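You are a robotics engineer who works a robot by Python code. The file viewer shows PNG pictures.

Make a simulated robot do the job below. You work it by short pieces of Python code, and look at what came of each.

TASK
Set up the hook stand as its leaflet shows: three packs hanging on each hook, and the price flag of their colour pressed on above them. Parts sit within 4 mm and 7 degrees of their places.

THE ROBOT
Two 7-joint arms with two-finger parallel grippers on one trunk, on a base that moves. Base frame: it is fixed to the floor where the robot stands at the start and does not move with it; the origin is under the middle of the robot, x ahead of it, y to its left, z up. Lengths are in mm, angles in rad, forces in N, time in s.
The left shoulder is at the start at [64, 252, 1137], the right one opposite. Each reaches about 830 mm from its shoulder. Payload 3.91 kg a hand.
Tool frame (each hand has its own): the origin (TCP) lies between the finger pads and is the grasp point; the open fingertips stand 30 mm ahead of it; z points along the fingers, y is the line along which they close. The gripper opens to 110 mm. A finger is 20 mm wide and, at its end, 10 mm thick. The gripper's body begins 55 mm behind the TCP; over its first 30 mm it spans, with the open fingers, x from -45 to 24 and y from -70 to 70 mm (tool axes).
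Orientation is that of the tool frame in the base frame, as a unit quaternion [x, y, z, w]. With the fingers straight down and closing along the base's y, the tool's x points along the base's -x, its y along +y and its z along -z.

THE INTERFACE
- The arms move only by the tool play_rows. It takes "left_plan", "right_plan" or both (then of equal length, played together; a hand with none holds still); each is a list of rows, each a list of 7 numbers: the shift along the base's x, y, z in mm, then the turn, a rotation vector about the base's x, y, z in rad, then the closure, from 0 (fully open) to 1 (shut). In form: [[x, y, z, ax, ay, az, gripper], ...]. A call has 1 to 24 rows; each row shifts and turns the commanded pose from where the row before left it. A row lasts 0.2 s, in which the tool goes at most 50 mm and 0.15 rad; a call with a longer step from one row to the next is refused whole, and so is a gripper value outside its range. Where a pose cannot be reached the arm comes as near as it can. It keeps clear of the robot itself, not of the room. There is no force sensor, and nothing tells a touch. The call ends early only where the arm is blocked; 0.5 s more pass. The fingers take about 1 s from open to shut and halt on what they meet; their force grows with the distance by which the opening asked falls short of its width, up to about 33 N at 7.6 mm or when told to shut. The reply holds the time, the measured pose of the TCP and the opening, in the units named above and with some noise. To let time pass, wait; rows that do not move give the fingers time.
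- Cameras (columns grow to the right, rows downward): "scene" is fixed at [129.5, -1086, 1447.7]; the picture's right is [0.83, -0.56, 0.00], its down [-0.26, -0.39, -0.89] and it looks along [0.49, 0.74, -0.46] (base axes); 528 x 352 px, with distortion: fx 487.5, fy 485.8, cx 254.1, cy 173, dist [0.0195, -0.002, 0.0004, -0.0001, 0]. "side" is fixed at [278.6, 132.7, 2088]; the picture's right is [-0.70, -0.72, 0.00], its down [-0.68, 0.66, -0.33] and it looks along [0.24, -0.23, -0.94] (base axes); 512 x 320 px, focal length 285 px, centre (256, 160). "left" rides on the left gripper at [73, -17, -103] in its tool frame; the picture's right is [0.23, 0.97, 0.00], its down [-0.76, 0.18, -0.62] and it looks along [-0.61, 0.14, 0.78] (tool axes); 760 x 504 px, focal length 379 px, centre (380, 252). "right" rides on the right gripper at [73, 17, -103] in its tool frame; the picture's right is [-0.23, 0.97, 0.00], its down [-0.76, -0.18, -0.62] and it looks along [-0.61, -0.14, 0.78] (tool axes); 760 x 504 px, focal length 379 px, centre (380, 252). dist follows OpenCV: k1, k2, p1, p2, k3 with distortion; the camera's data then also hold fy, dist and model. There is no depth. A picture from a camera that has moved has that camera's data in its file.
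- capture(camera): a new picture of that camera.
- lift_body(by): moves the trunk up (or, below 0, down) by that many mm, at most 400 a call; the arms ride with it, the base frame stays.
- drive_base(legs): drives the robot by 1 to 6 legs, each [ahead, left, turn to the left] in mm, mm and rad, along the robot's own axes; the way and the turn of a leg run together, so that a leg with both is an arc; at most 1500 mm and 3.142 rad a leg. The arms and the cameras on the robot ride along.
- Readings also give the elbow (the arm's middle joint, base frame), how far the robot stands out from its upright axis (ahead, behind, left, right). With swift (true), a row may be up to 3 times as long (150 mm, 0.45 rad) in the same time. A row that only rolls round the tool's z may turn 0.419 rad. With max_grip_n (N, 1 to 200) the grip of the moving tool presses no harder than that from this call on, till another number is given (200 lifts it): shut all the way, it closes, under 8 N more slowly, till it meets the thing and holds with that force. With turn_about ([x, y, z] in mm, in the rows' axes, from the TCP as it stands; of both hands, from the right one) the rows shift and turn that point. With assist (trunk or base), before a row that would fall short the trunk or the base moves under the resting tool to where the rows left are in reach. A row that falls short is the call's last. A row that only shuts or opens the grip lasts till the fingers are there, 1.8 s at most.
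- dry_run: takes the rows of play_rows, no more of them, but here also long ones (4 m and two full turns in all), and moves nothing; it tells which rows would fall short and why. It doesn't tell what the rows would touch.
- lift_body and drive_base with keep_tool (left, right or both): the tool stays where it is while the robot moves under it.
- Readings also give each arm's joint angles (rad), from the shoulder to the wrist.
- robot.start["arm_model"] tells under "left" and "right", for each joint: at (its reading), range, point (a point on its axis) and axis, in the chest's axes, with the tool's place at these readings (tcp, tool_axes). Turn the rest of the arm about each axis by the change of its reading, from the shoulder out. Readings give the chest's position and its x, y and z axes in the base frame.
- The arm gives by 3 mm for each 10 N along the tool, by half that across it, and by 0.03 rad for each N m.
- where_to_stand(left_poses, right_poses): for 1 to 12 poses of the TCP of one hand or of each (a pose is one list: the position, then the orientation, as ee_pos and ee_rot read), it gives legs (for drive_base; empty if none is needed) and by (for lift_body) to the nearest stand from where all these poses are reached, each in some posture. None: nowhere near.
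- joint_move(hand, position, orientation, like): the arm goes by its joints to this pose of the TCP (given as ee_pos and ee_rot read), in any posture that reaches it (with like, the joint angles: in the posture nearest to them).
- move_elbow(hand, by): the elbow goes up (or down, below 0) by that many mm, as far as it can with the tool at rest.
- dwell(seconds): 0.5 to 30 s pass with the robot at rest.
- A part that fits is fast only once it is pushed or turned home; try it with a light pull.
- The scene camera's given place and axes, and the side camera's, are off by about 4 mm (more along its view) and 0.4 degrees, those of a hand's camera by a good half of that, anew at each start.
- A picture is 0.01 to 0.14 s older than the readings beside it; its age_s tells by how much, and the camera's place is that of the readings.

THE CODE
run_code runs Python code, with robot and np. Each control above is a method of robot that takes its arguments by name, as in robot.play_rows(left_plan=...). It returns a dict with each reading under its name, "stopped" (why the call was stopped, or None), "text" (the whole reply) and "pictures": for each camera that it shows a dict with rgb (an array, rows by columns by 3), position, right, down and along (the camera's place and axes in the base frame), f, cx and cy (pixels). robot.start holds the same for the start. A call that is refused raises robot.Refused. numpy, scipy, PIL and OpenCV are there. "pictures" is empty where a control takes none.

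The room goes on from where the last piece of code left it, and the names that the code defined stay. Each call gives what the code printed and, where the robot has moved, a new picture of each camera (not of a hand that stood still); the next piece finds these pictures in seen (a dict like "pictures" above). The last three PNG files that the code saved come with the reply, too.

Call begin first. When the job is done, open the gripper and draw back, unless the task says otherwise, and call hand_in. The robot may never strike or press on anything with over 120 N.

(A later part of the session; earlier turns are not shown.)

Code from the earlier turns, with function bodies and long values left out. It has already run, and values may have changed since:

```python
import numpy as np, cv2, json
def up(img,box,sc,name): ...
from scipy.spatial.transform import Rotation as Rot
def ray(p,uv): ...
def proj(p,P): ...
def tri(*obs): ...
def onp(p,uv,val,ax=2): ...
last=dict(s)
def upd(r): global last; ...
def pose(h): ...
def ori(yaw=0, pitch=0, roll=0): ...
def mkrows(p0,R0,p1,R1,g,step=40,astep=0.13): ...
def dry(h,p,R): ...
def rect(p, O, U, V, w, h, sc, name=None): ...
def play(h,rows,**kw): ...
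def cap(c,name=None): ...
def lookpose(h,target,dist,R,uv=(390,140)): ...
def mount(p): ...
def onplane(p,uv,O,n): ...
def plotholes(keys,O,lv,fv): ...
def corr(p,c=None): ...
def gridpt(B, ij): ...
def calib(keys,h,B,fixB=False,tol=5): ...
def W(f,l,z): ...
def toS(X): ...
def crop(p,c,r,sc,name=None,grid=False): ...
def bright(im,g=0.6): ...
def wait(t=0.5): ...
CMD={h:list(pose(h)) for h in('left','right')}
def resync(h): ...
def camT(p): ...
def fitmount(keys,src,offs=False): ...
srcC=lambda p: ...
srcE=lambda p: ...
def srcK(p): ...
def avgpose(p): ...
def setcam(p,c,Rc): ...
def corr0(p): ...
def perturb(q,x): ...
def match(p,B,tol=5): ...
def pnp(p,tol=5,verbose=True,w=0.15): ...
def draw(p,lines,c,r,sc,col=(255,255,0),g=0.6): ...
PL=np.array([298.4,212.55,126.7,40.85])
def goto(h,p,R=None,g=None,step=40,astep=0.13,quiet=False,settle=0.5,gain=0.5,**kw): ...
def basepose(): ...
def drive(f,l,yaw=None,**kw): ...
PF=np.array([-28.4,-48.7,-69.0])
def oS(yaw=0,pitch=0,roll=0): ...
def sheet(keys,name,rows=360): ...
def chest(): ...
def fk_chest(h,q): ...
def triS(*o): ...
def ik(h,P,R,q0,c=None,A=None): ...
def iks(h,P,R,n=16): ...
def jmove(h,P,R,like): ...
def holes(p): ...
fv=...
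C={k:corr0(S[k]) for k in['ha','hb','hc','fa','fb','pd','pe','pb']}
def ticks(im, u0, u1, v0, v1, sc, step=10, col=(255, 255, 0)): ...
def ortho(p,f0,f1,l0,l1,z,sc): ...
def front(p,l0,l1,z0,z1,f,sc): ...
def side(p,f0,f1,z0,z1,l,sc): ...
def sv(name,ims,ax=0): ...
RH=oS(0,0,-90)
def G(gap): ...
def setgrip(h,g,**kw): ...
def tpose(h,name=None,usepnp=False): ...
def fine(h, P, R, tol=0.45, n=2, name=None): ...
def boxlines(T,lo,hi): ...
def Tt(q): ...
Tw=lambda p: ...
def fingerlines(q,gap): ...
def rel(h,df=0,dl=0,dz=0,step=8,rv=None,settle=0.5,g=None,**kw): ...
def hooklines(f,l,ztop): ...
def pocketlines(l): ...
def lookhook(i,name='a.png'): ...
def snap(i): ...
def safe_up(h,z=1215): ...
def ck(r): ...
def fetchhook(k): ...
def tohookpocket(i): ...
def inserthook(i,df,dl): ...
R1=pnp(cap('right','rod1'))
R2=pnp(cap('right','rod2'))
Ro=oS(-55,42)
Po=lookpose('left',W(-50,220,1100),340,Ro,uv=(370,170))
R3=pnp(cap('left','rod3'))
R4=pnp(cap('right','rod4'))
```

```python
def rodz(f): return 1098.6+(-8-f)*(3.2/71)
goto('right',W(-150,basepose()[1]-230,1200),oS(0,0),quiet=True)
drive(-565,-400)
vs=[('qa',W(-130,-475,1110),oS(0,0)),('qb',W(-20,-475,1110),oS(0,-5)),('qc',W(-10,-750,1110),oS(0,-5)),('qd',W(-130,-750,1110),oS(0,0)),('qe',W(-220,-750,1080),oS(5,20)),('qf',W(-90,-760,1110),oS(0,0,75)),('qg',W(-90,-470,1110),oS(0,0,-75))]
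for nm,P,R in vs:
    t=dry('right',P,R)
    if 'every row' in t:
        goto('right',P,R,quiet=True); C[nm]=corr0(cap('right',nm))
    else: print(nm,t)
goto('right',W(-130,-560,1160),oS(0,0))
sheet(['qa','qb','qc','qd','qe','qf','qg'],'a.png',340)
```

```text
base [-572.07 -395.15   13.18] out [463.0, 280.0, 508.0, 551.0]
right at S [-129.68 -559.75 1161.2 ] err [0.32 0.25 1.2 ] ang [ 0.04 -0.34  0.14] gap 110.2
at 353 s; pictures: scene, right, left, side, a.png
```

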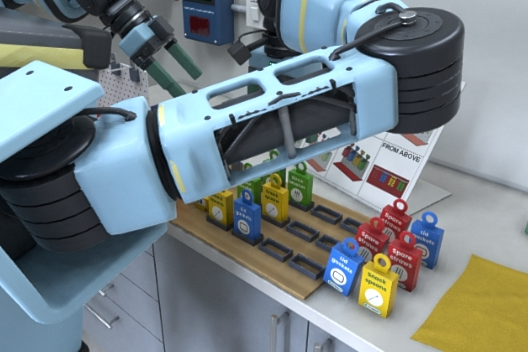

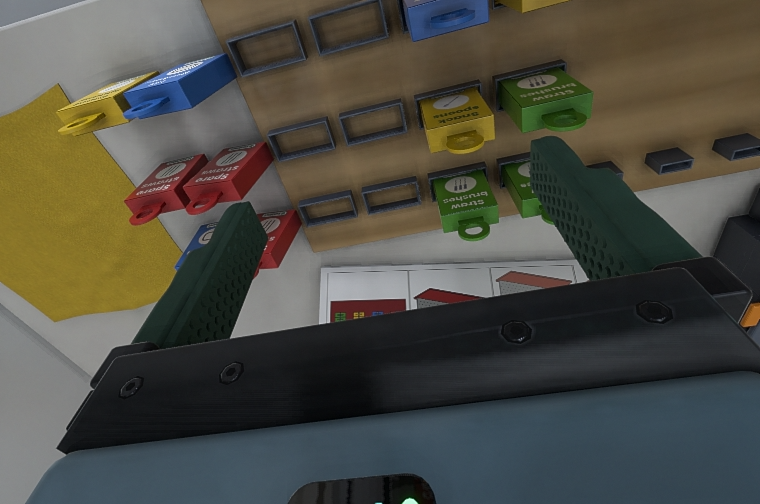

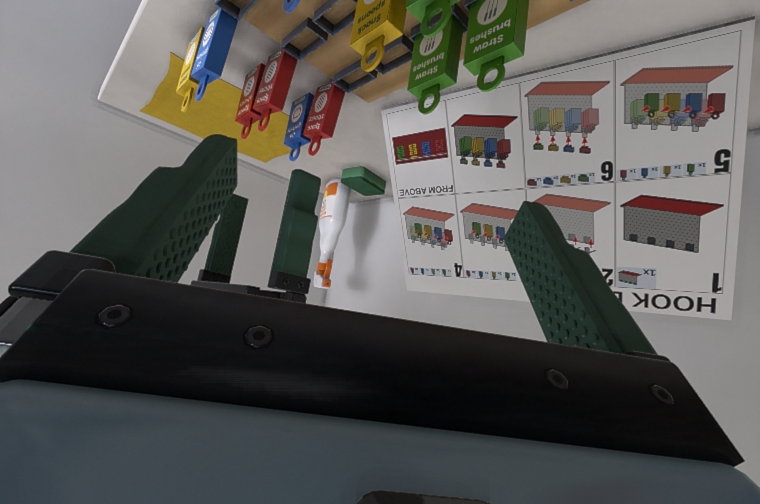

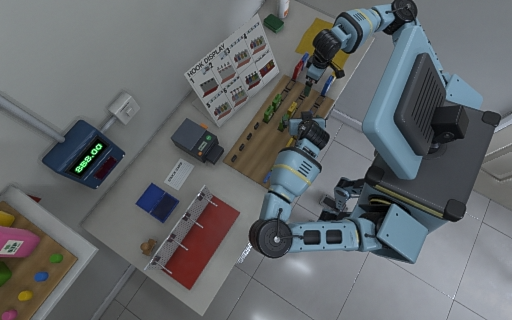

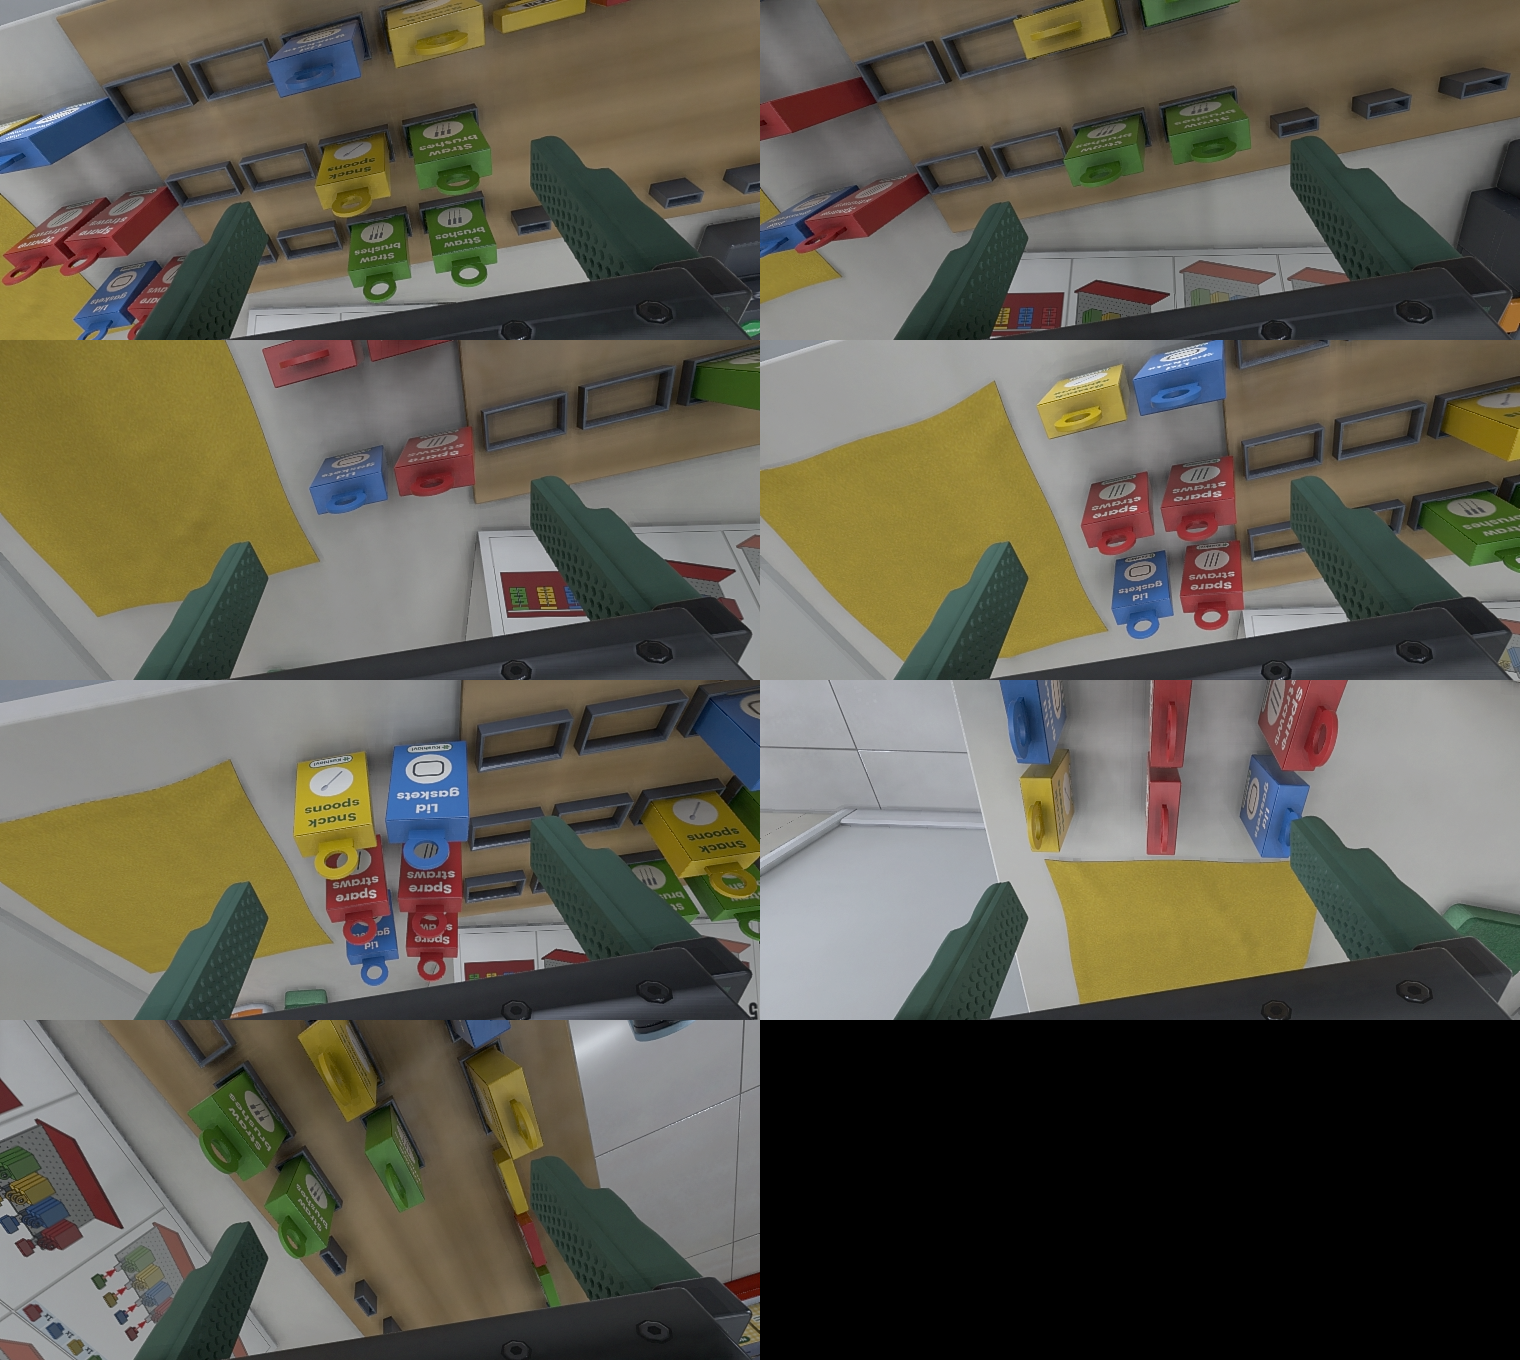

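```python
sv('a.png',[ortho(C['qa'],-185,30,-545,-405,980.5,4),ortho(C['qg'],-185,30,-545,-405,980.5,4),ortho(C['qb'],-185,30,-545,-405,980.5,4)],1)
sv('b.png',[ortho(C['qd'],-185,30,-815,-685,976.5,4),ortho(C['qf'],-185,30,-815,-685,976.5,4),ortho(C['qc'],-185,30,-815,-685,976.5,4)],1)
sv('c.png',[front(C['qe'],-815,-675,895,1020,-164,6),front(C['pb'],-815,-675,895,1020,-84,6)],1)
```

```text
at 353 s; pictures: a.png, b.png, c.png
```

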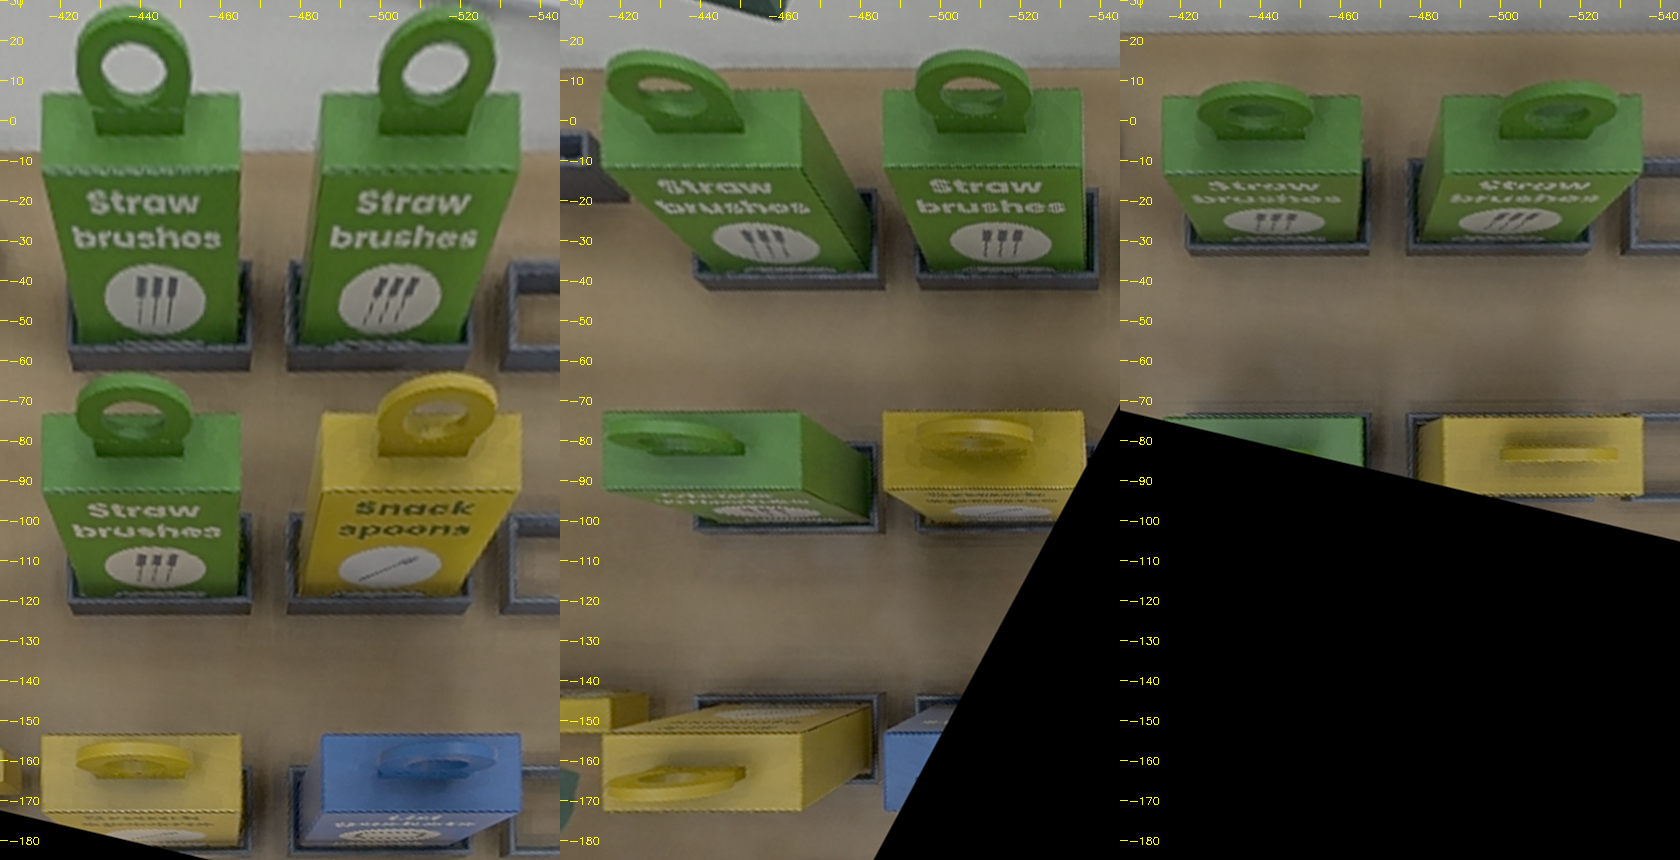

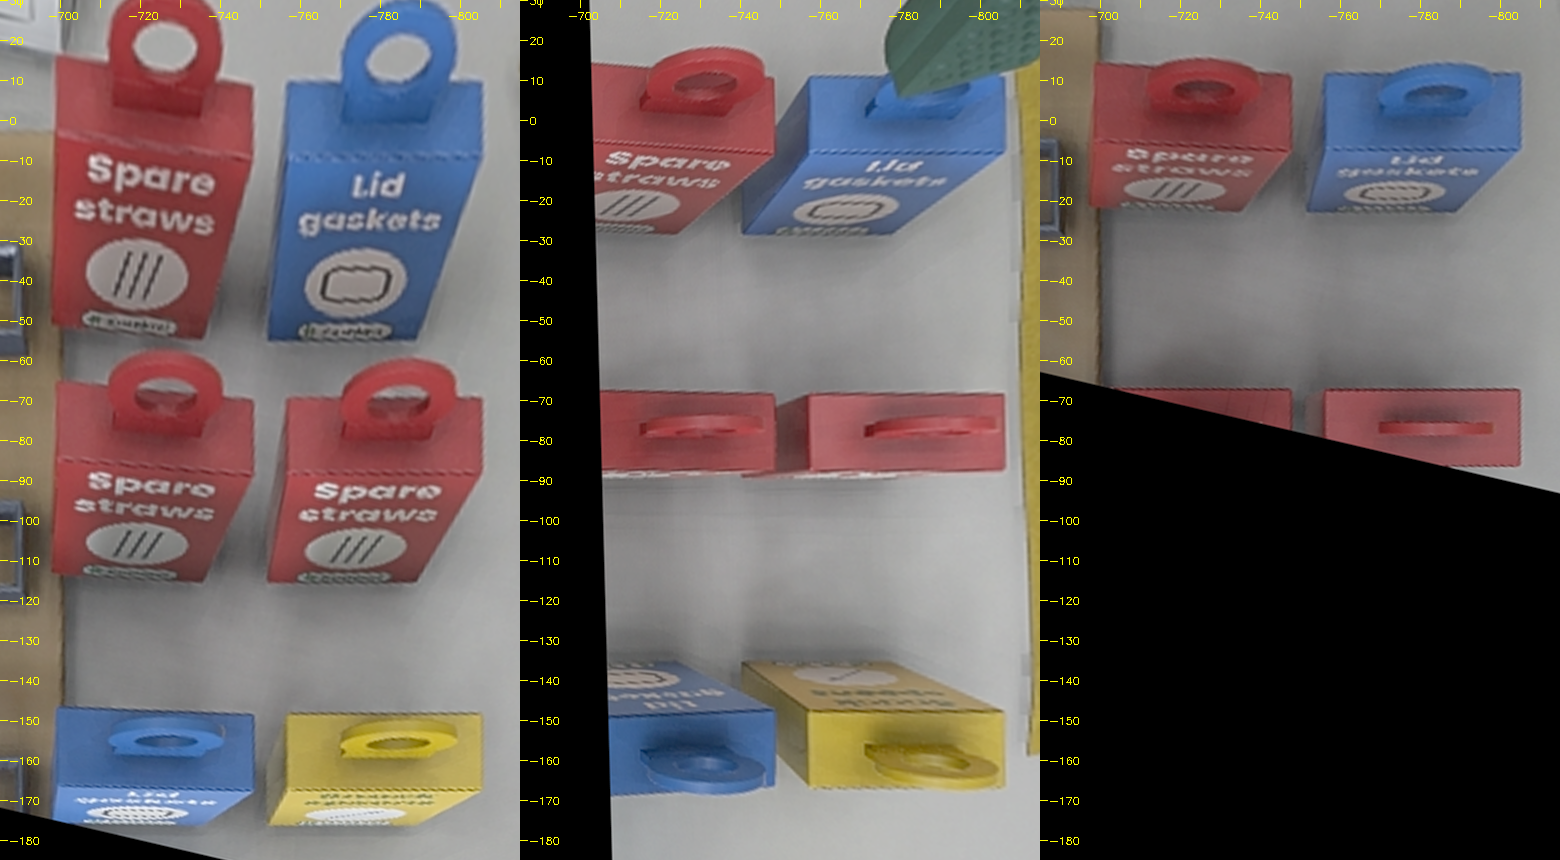

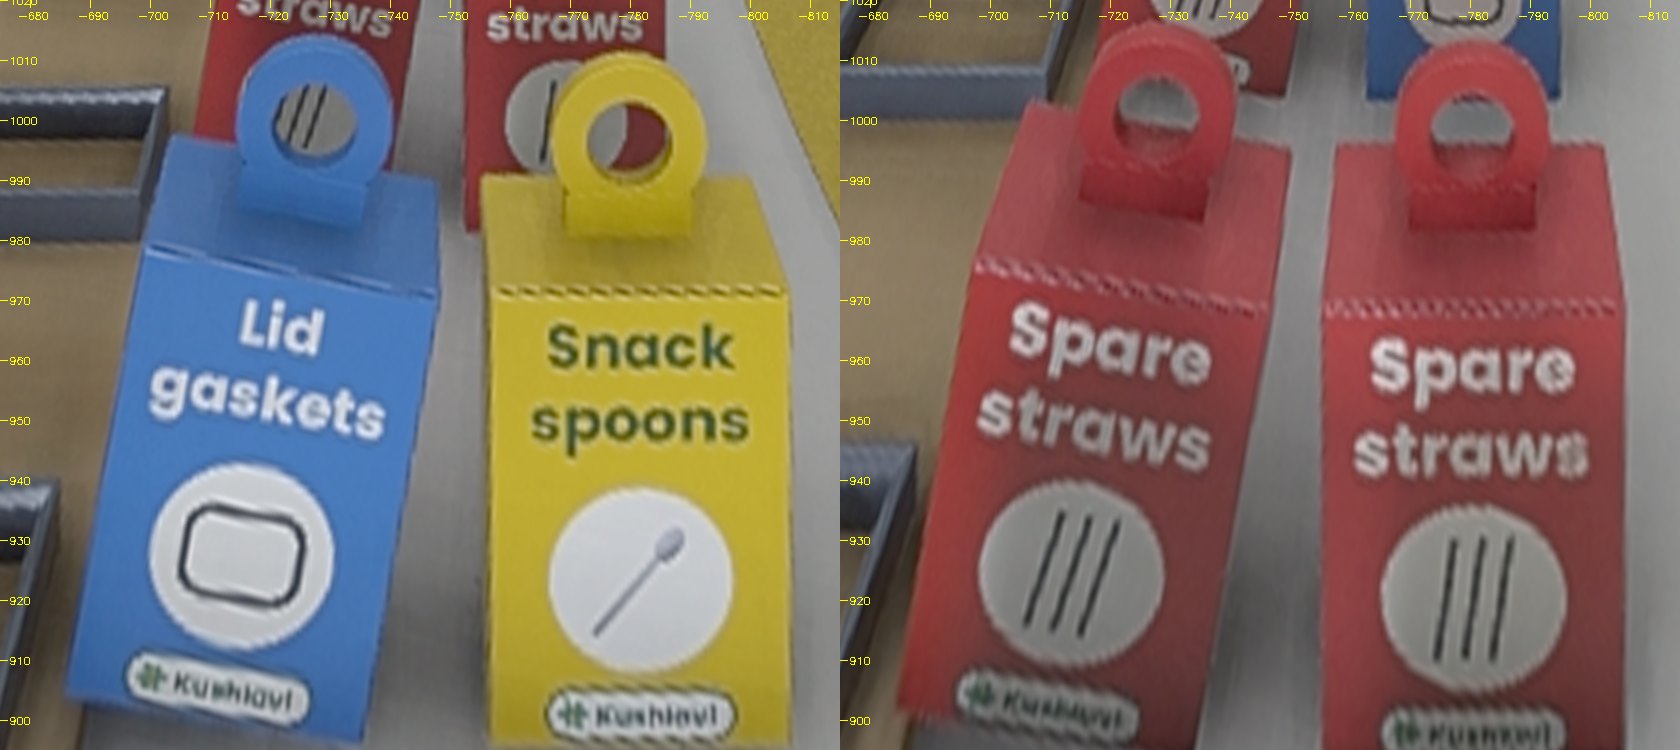

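```python
def packlines(c,lean=0,yaw=0,pitch=0):
    # c: ring centre in S coordinates; lean: top toward -l (deg)
    Rm=Rot.from_euler('z',yaw,degrees=True)*Rot.from_euler('x',lean,degrees=True)*Rot.from_euler('y',pitch,degrees=True)
    T=lambda p:W(*(np.array(c)+Rm.apply(p)))
    L=boxlines(T,(-10,-25,-16-74),(10,25,-16))
    a=np.linspace(0,2*np.pi,33)
    for r_ in(7.3,13.3): L.append(np.array([T((-1.5,r_*np.cos(t),r_*np.sin(t))) for t in a]))
    return L
PK={'g1':([-2.7,-440.2,996.7],0),'g2':([-2.7,-510.3,996.7],0),'g3':([-82.8,-440.2,996.7],0),'y1':([-82.8,-510.3,996.7],0),'y2':([-163,-440.2,996.7],0),'b1':([-163,-510.3,996.7],0),
'b2':([2.4,-780.8,991.5],0),'r1':([-77.4,-780.8,991.5],0),'y3':([-157.5,-780.8,991.5],0),'r2':([2.4,-726.5,994.5],9.5),'r3':([-77.4,-726.5,994.5],9.5),'b3':([-157.5,-726.5,994.5],9.5)}
def ringshot(k,view,r=(45,40),sc=4):
    c,ln=PK[k]; return draw(C[view],packlines(c,ln),proj(C[view],W(c[0],c[1],c[2]-8)),r,sc,col=(255,255,255),g=0.8)
rows=[[('g1','pd'),('g1','qb'),('g3','pd'),('y1','qb')],[('y2','fb'),('y2','qa'),('b2','pb'),('b2','qc')],[('y3','qe'),('y3','qf'),('b3','qe'),('b3','qf')],[('r2','pb'),('r2','qc'),('r3','pb'),('r3','qd')]]
sv('a.png',[np.concatenate([ringshot(*x) for x in r_],1) for r_ in rows])
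```

```text
at 353 s; pictures: a.png
```

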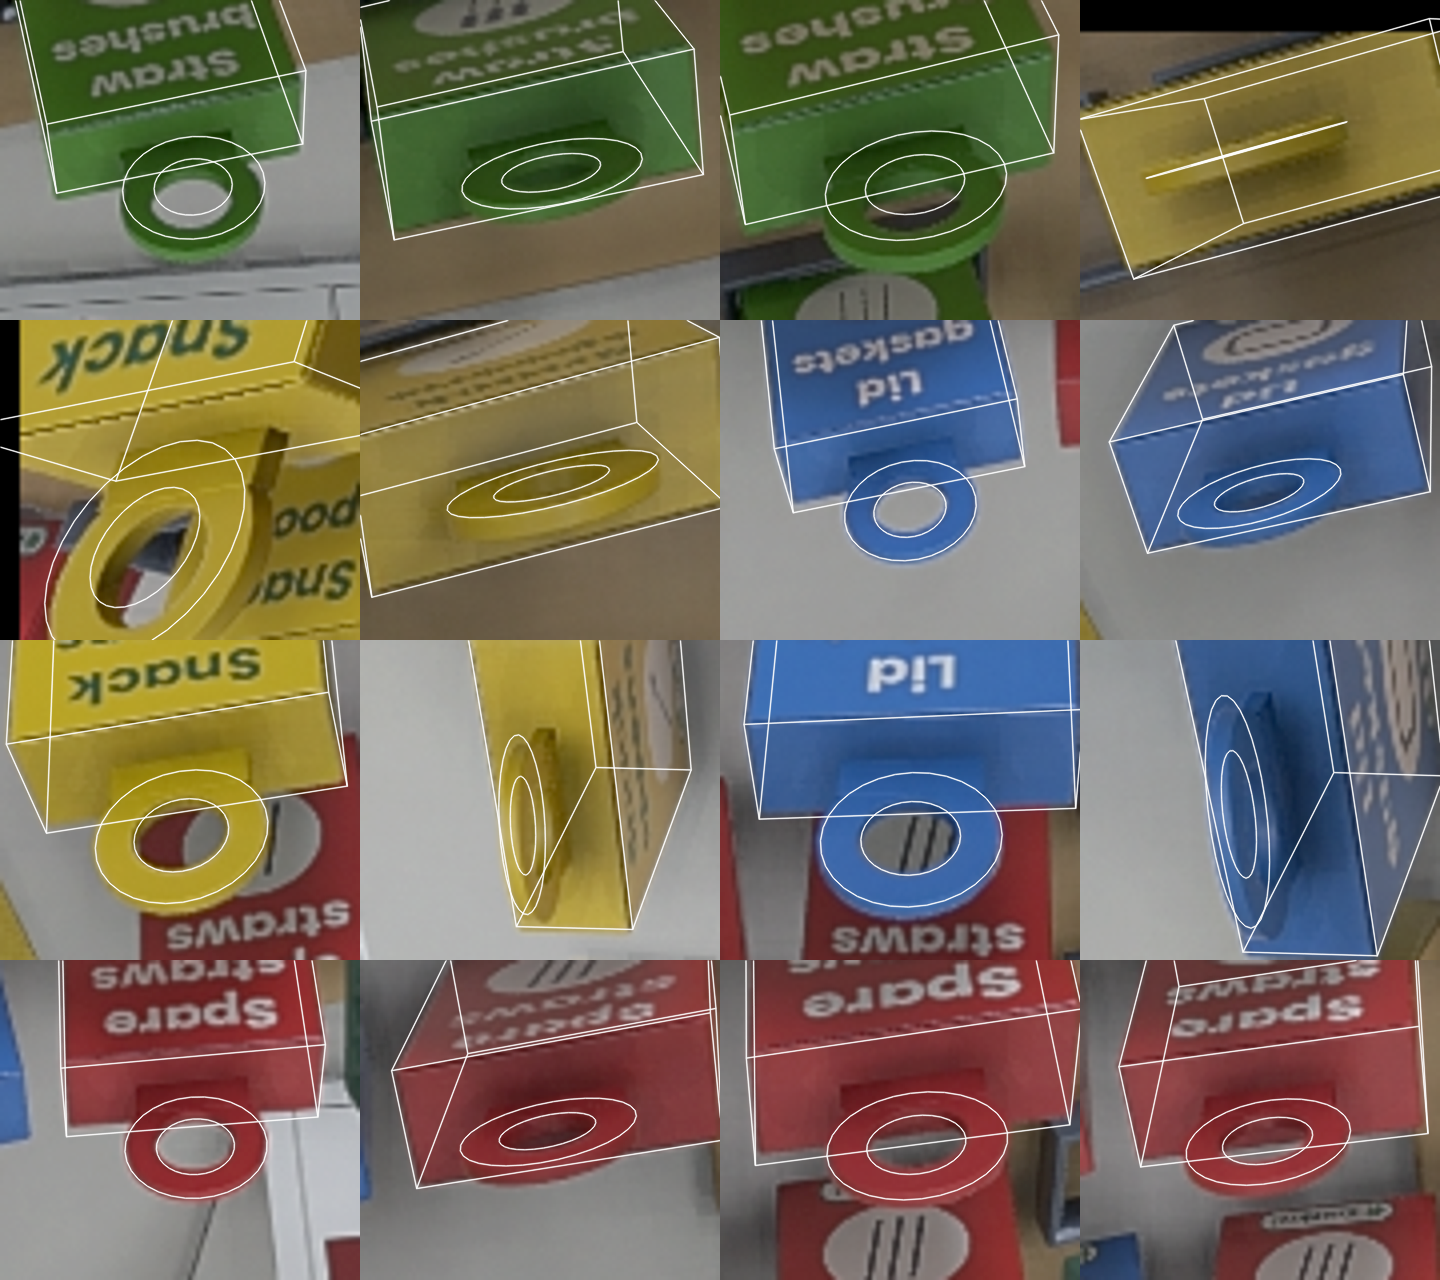

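```python
for k in PK:
    c,ln=PK[k]; c[2]={996.7:997.7,991.5:991.2,994.5:994.2}[c[2]]
DZ=21.0
RP=oS(0,0)
def held(q,off=(0,0,0)):
    t,R=q['T']; return toS(t+R.apply(np.array([0,0,DZ])+off))
def pickpack(k,stop=False):
    c,ln=PK[k]
    bl=basepose()[1]
    safe_up('right',1160)
    tl=max(c[1]+200,-430)
    if abs(bl-tl)>40: drive(-565,tl)
    Rg=Rot.from_rotvec(np.radians(ln)*fv)*RP
    P=W(*c)-Rg.apply([0,0,DZ])
    ck(goto('right',[P[0],P[1],1160],RP,g=G(40),quiet=True,settle=0))
    Pa=P-Rg.apply([0,0,35])
    ck(goto('right',Pa,Rg,quiet=True))
    q=fine('right',Pa,Rg,n=1,tol=0.7)
    im0=draw(q,packlines(c,ln),(385,140),(110,90),4,col=(255,255,255),g=0.8)
    ck(goto('right',P,Rg,step=12,quiet=True))
    q=fine('right',P,Rg,n=1,tol=0.7)
    im1=draw(q,packlines(c,ln),(385,160),(110,90),4,col=(255,255,255),g=0.8)
    if stop:
        sv('b.png',[im0,im1],1); return
    closelift(k,im0)
def closelift(k,im0=None):
    c,ln=PK[k]
    setgrip('right',G(21),max_grip_n=20)
    if not 22<last['right_finger_gap']<29: raise RuntimeError('gap')
    rel('right',0,0,20,step=7,settle=0)
    rel('right',0,0,105,step=25,settle=0)
    s_=toS(CMD['right'][0])
    ck(goto('right',W(s_[0],s_[1],1160),RP,quiet=True,step=25,astep=0.06))
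    q=tpose('right')
    im1=draw(q,packlines(held(q)),(385,160),(110,90),4,col=(255,255,255),g=0.8)
    sv('b.png',[im1] if im0 is None else [im0,im1],1)
    print('gap',last['right_finger_gap'])
pickpack('g1',True)
```

```text
base [-564.85 -237.69   13.75] out [489.0, 280.0, 509.0, 499.0]
fine right [  -1.55 -440.98 1053.5 ] ang [-0.28  0.13 -0.27] iters 1
fine right [  -1.54 -439.85 1018.96] ang [ 0.15 -0.1   0.22] iters 1
at 363 s; pictures: scene, right, left, side, b.png
```

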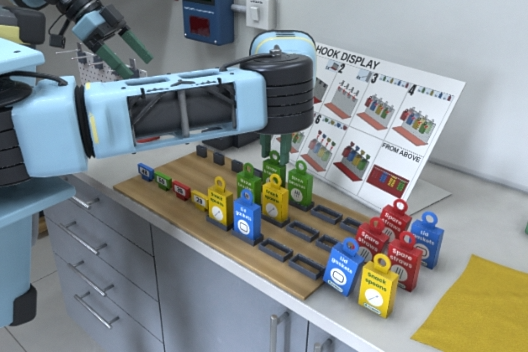

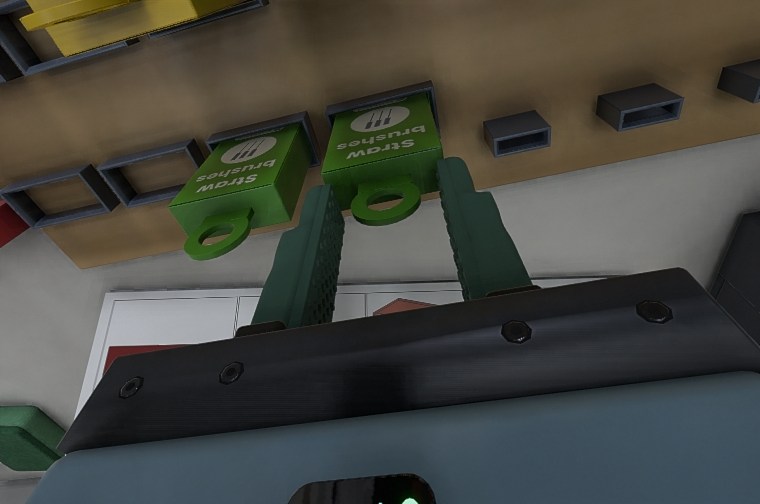

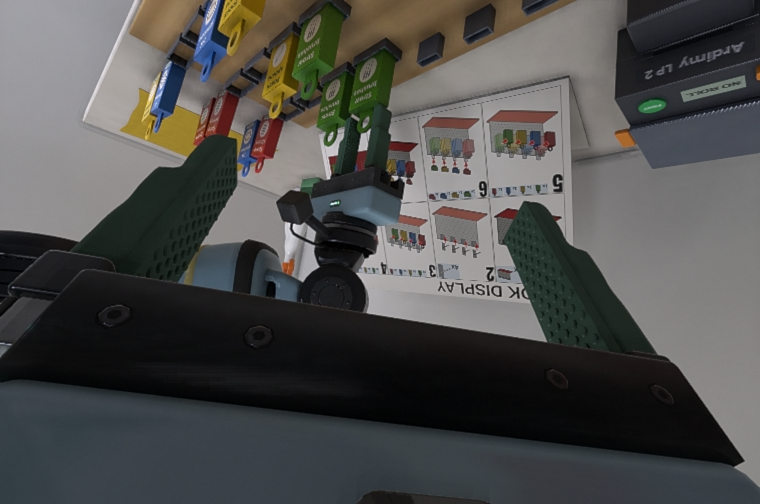

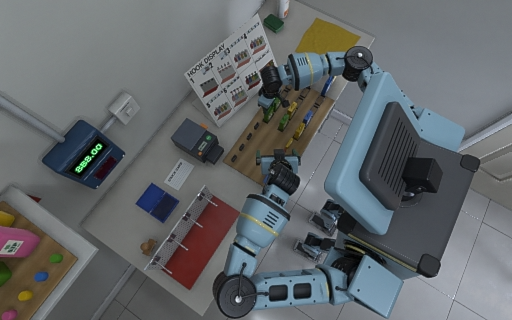

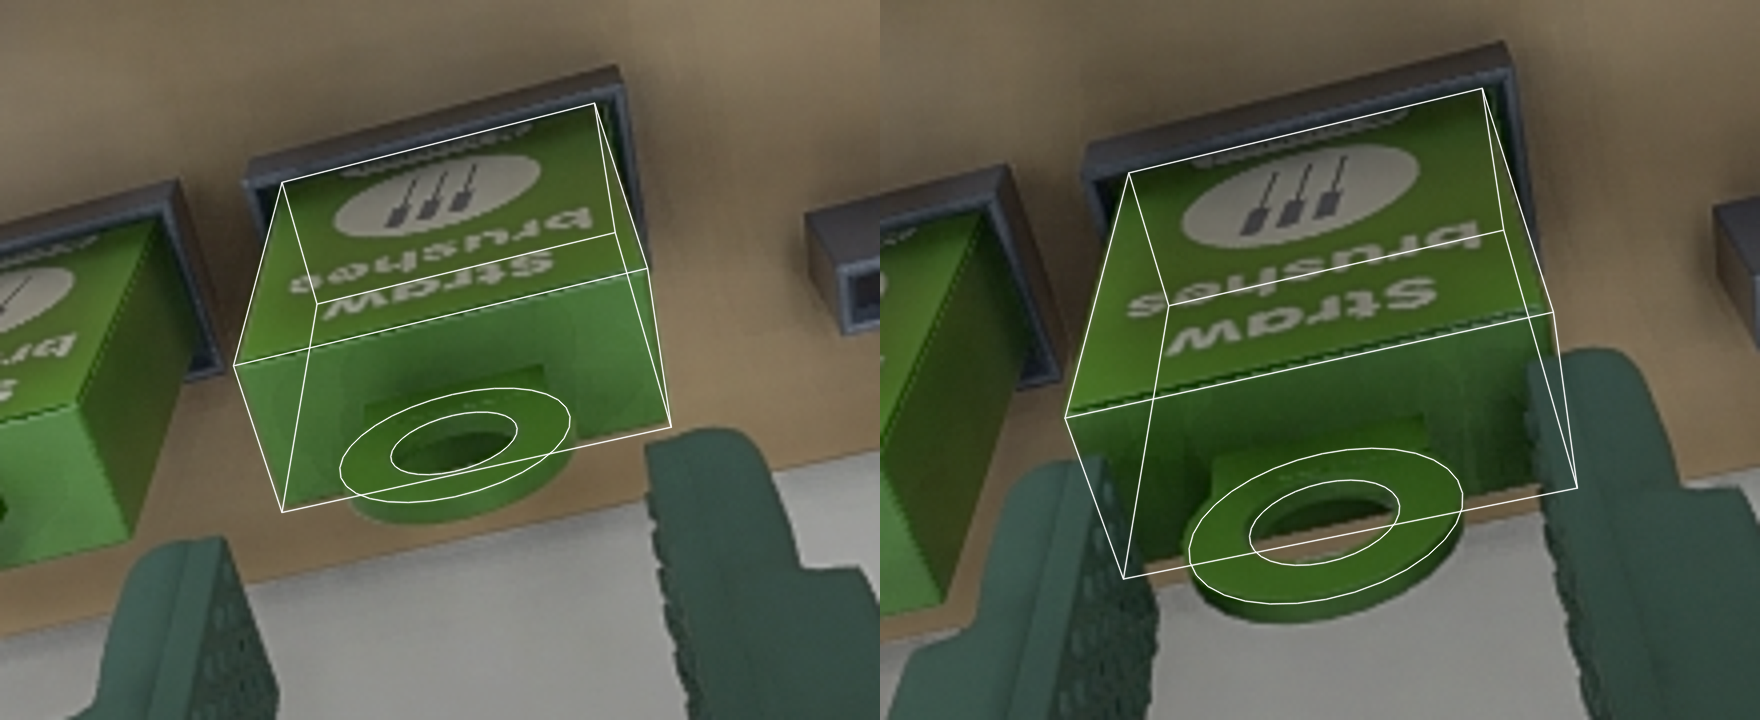

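```python
closelift('g1')
```

```text
right gap 25.6 
right cmd [  -2.12 -440.03 1038.83] read [  -1.13 -440.23 1040.7 ] gap 25.6
right cmd [  -2.12 -440.03 1143.83] read [  -2.25 -437.6  1143.7 ] gap 25.6
gap 25.6
at 368 s; pictures: scene, right, side, b.png
```

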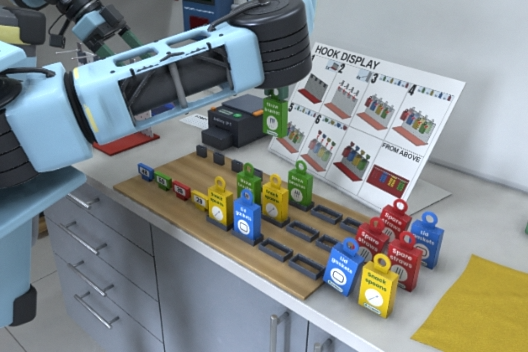

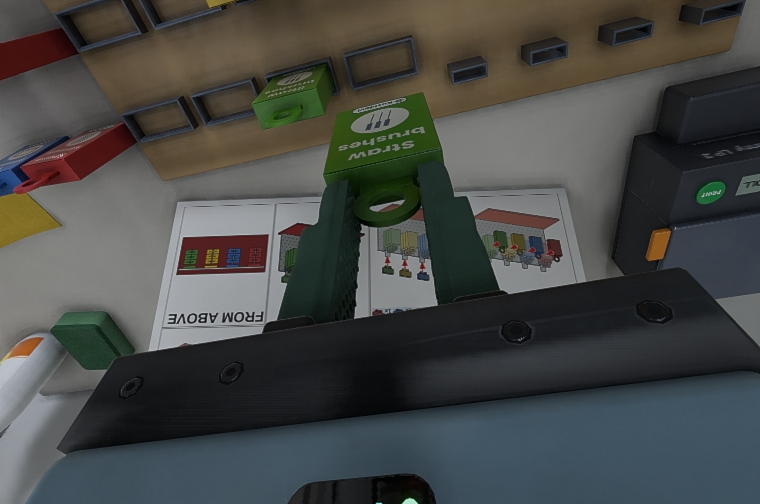

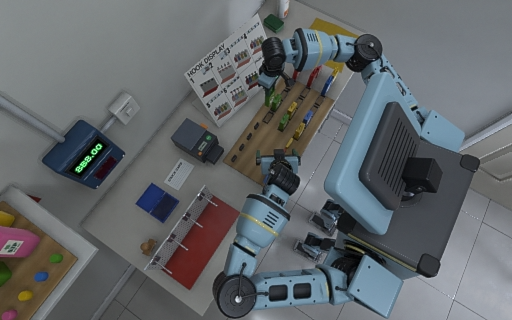

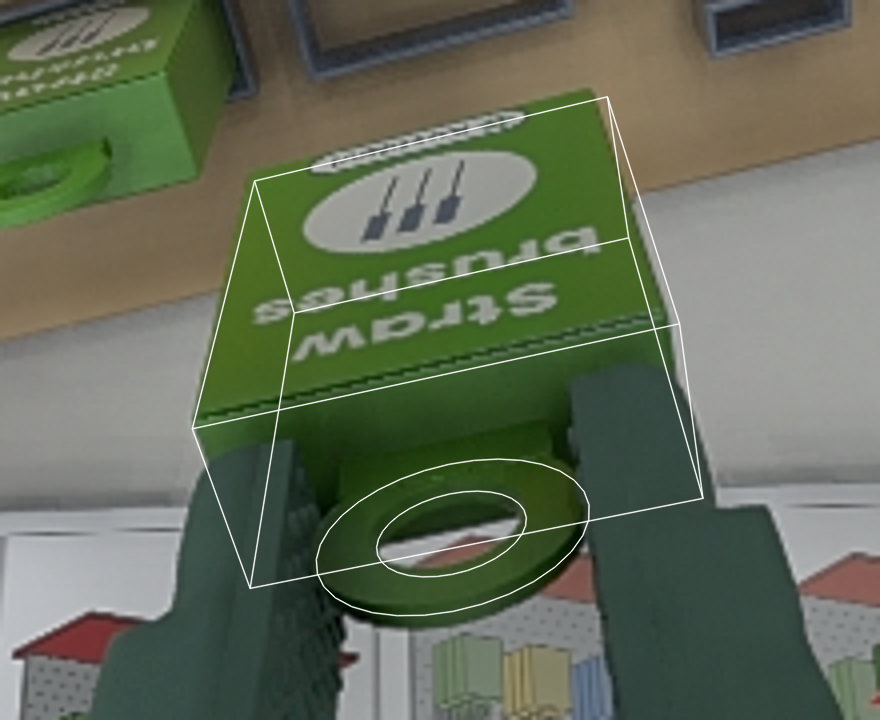

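```python
def rodlines(i): return [np.array([W(-8,PL[i],rodz(-8)),W(-80.5,PL[i],rodz(-80.5))])]
def obspose(i):
    Ro=oS(-55,45); return lookpose('left',W(-60,PL[i],1085),345,Ro,uv=(370,150)),Ro
def lookpack(i,name='a.png',ring=None):
    ql=tpose('left',None,True); qr=tpose('right',None,True); c=held(qr); print('ring by right hand',c)
    L=packlines(c if ring is None else ring)+rodlines(i)
    sv(name,[draw(ql,L,proj(ql,W(-55,PL[i],1070)),(80,70),5,col=(255,255,255),g=0.7)[::-1,::-1],draw(qr,L,(385,180),(80,70),5,col=(255,255,255),g=0.7)],1)
    return ql,qr
def tohook(i):
    bl=basepose()[1]
    ck(goto('right',W(-150,bl-200,1160),RP,quiet=True,step=30))
    drive(-565,min(PL[i]+200,420))
    Po,Ro=obspose(i)
    bl=basepose()[1]
    goto('left',Po,Ro,quiet=True)
    ck(goto('right',W(-125,PL[i],rodz(-80)+DZ),RP,quiet=True,step=25))
    ck(goto('right',W(-90,PL[i],rodz(-80)+DZ),RP,quiet=True,step=12))
    return lookpack(i)
print(toS(obspose(3)[0]))
ql,qr=tohook(3)
```

```text
[-177.84  197.7  1189.77]
base [-562.13  238.87   13.64] out [463.0, 280.0, 509.0, 535.0]
pnp n 87 dpos [-0.78  0.39 -0.13] drot [ 0.05  0.02 -0.05] rms 0.04
pnp n 74 dpos [ 0.25  0.3  -0.07] drot [ 0.05 -0.   -0.05] rms 0.05
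ring by right hand [ -88.47   41.46 1101.88]
at 380 s; pictures: scene, right, left, side, a.png
```

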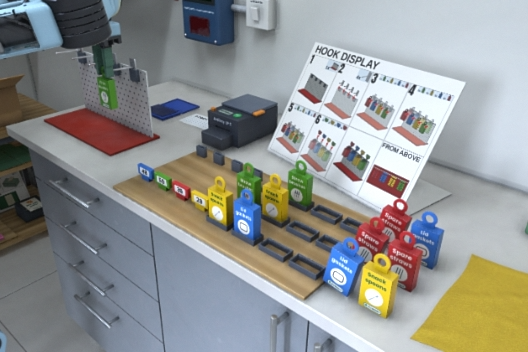

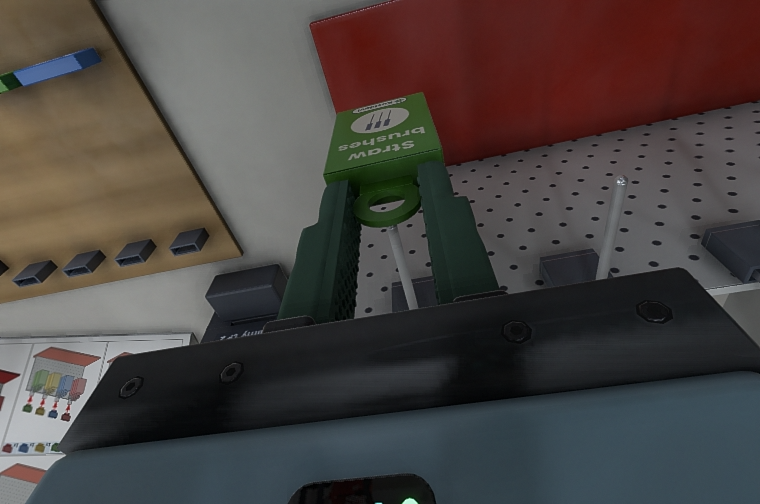

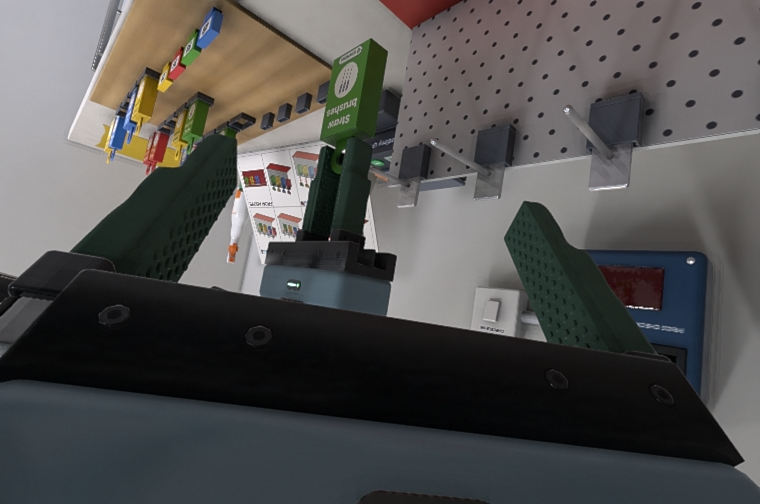

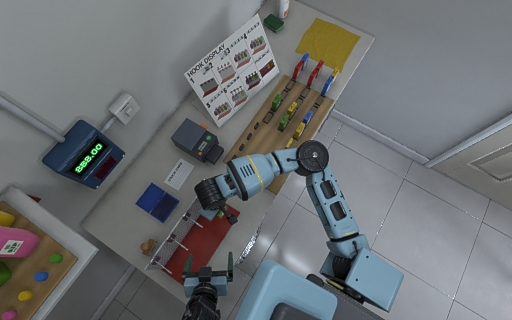

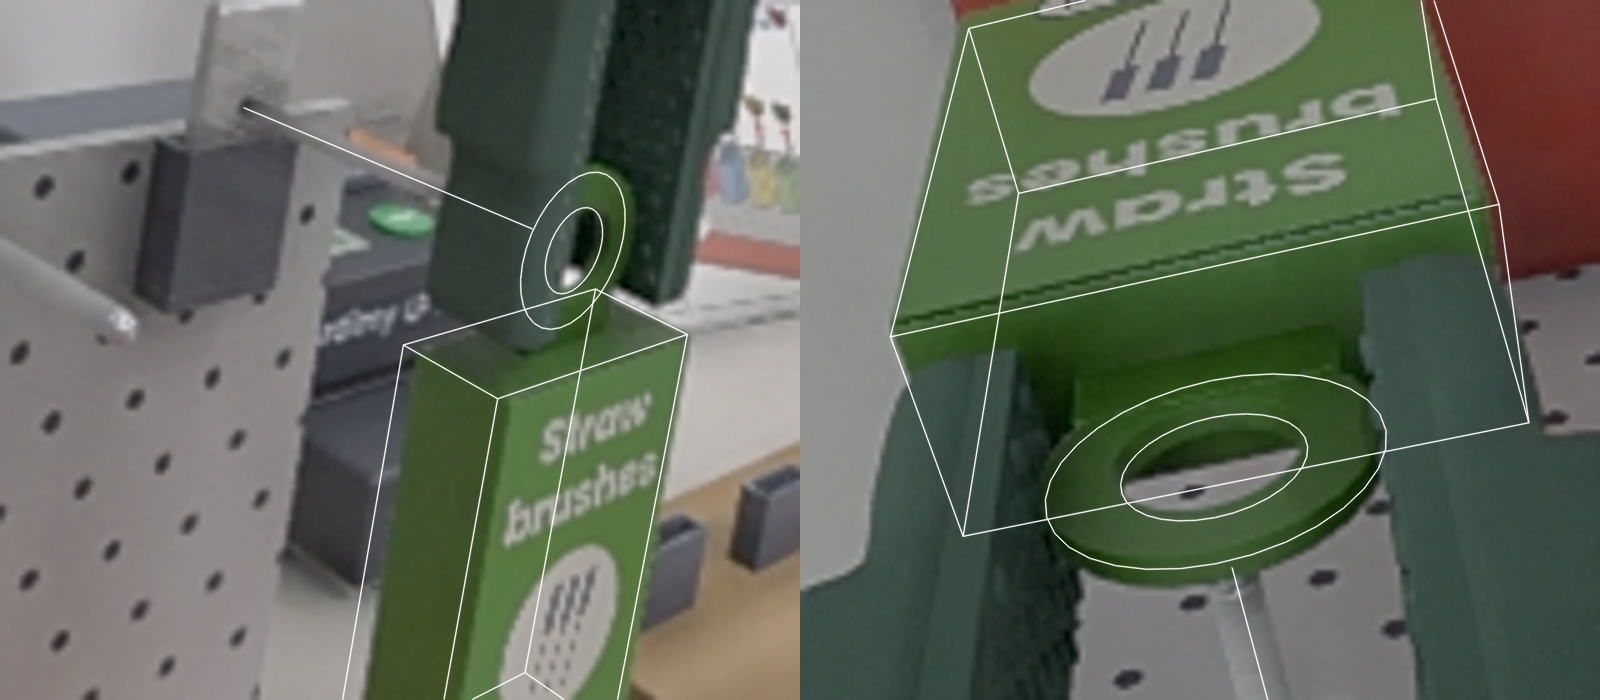

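```python
PFt=np.array([-27.5,-48.7,-69.9])
def thread(i,j,qr,off=0.0):
    c=held(qr); c[0]+=off
    # line up, then slide along the rod
    rel('right',0,PL[i]-c[1],rodz(-80)-c[2],settle=0)
    f=PFt[j]
    rel('right',f-c[0],0,rodz(f)-rodz(-80),step=7)
    q=tpose('right',None,True); c=held(q); c[0]+=off; print('ring',c)
    if abs(c[0]-f)>3.5: raise RuntimeError('not at place')
    rel('right',f-c[0],PL[i]-c[1],rodz(f)-4.9-c[2],step=2)
def release(i,j):
    setgrip('right',G(38))
    rel('right',0,0,12,step=6,settle=0)
    rel('right',0,0,45,step=15)
    return lookpack(i,'c.png',ring=[PF[j],PL[i],rodz(PF[j])-4.9])
thread(3,0,qr,-1.3)
ql,qr=lookpack(3)
```

```text
right cmd [ -89.43   40.51 1122.74] read [ -89.09   41.33 1122.7 ] gap 25.6
right cmd [ -27.17   40.51 1120.37] read [ -27.64   40.88 1120.5 ] gap 25.6
pnp n 68 dpos [0.75 0.05 0.13] drot [ 0.02  0.   -0.02] rms 0.07
ring [ -28.09   40.95 1099.64]
right cmd [ -26.57   40.41 1115.31] read [ -27.7    41.51 1115.9 ] gap 25.6
pnp n 69 dpos [-0.76  0.39 -0.09] drot [ 0.06  0.02 -0.05] rms 0.04
pnp n 67 dpos [ 0.35 -0.22 -0.54] drot [ 0.13 -0.04 -0.04] rms 0.10
ring by right hand [ -26.8    41.11 1094.53]
at 384 s; pictures: scene, right, side, a.png
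```

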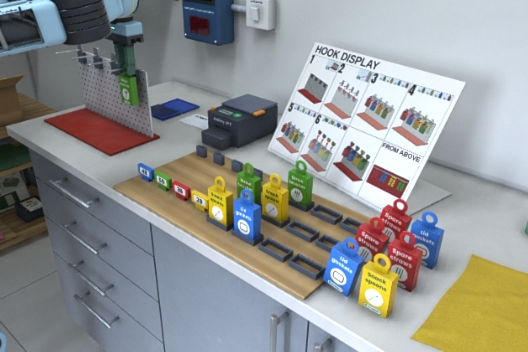

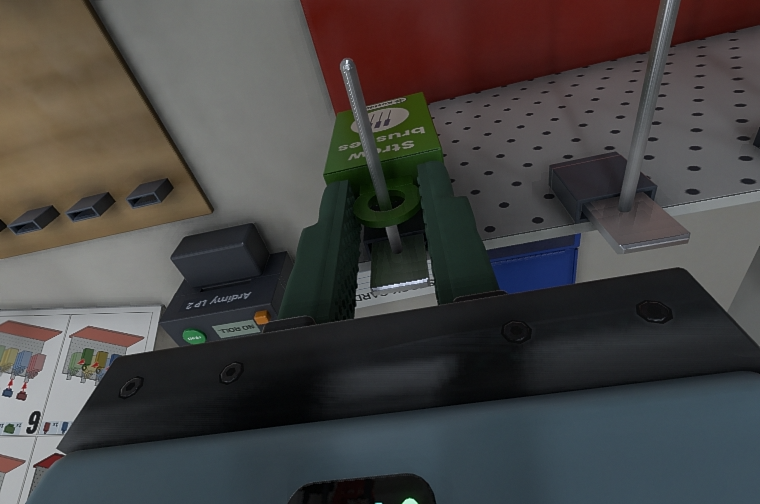

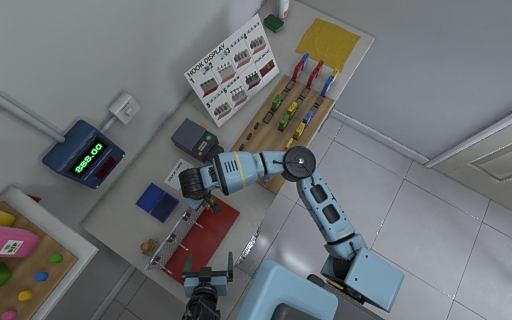

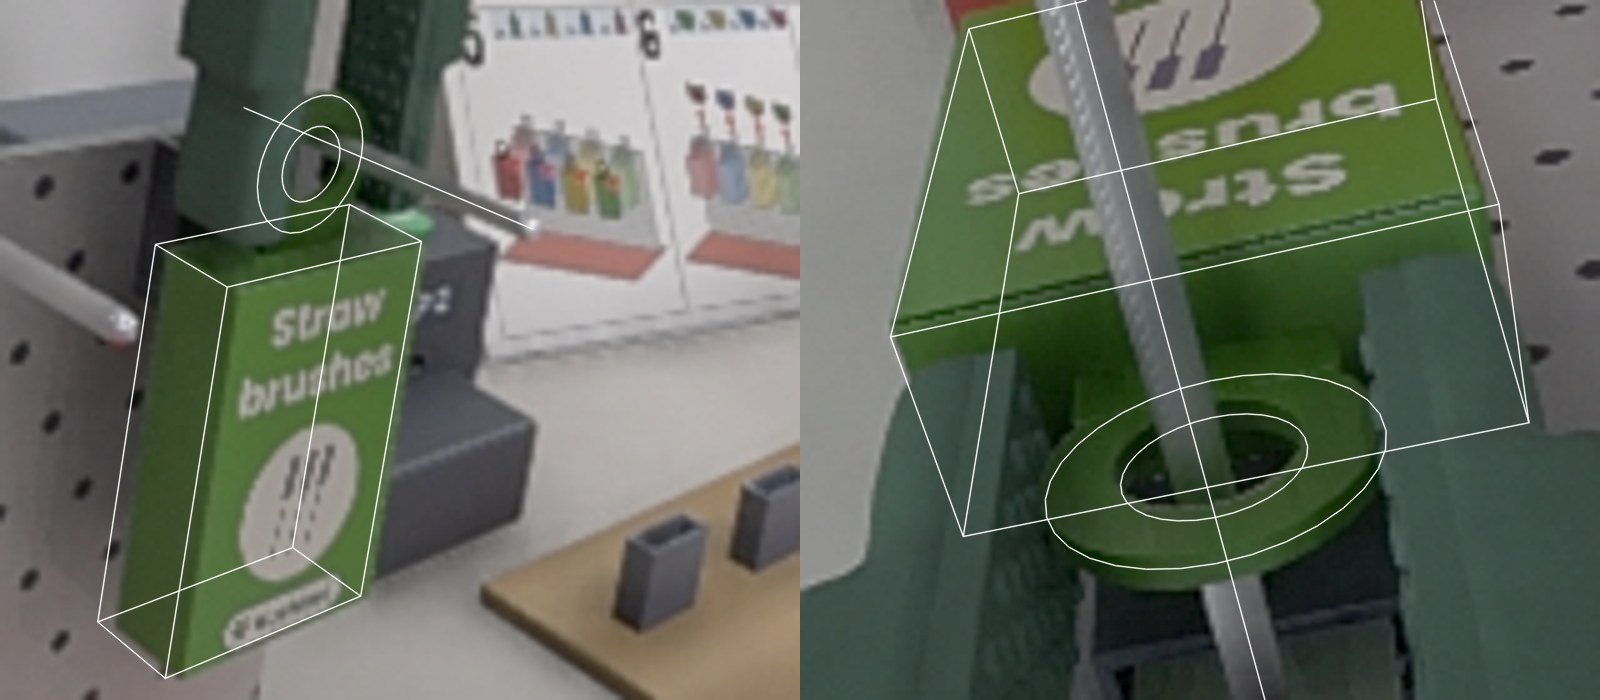

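```python
ql,qr=release(3,0)
sv('a.png',[ortho(qr,-90,10,PL[3]-40,PL[3]+40,rodz(-28)-4.9-16,8)])
```

```text
right gap 37.5 
right cmd [ -26.57   40.41 1127.31] read [ -27.18   40.67 1127.8 ] gap 37.5
right cmd [ -26.57   40.41 1172.31] read [ -28.17   40.39 1173.9 ] gap 37.5
pnp n 72 dpos [-0.72  0.36 -0.09] drot [ 0.06  0.02 -0.05] rms 0.03
pnp n 76 dpos [ 0.42  0.44 -0.57] drot [ 0.03 -0.06 -0.02] rms 0.15
ring by right hand [ -27.52   40.63 1152.39]
at 387 s; pictures: scene, right, side, c.png, a.png
```

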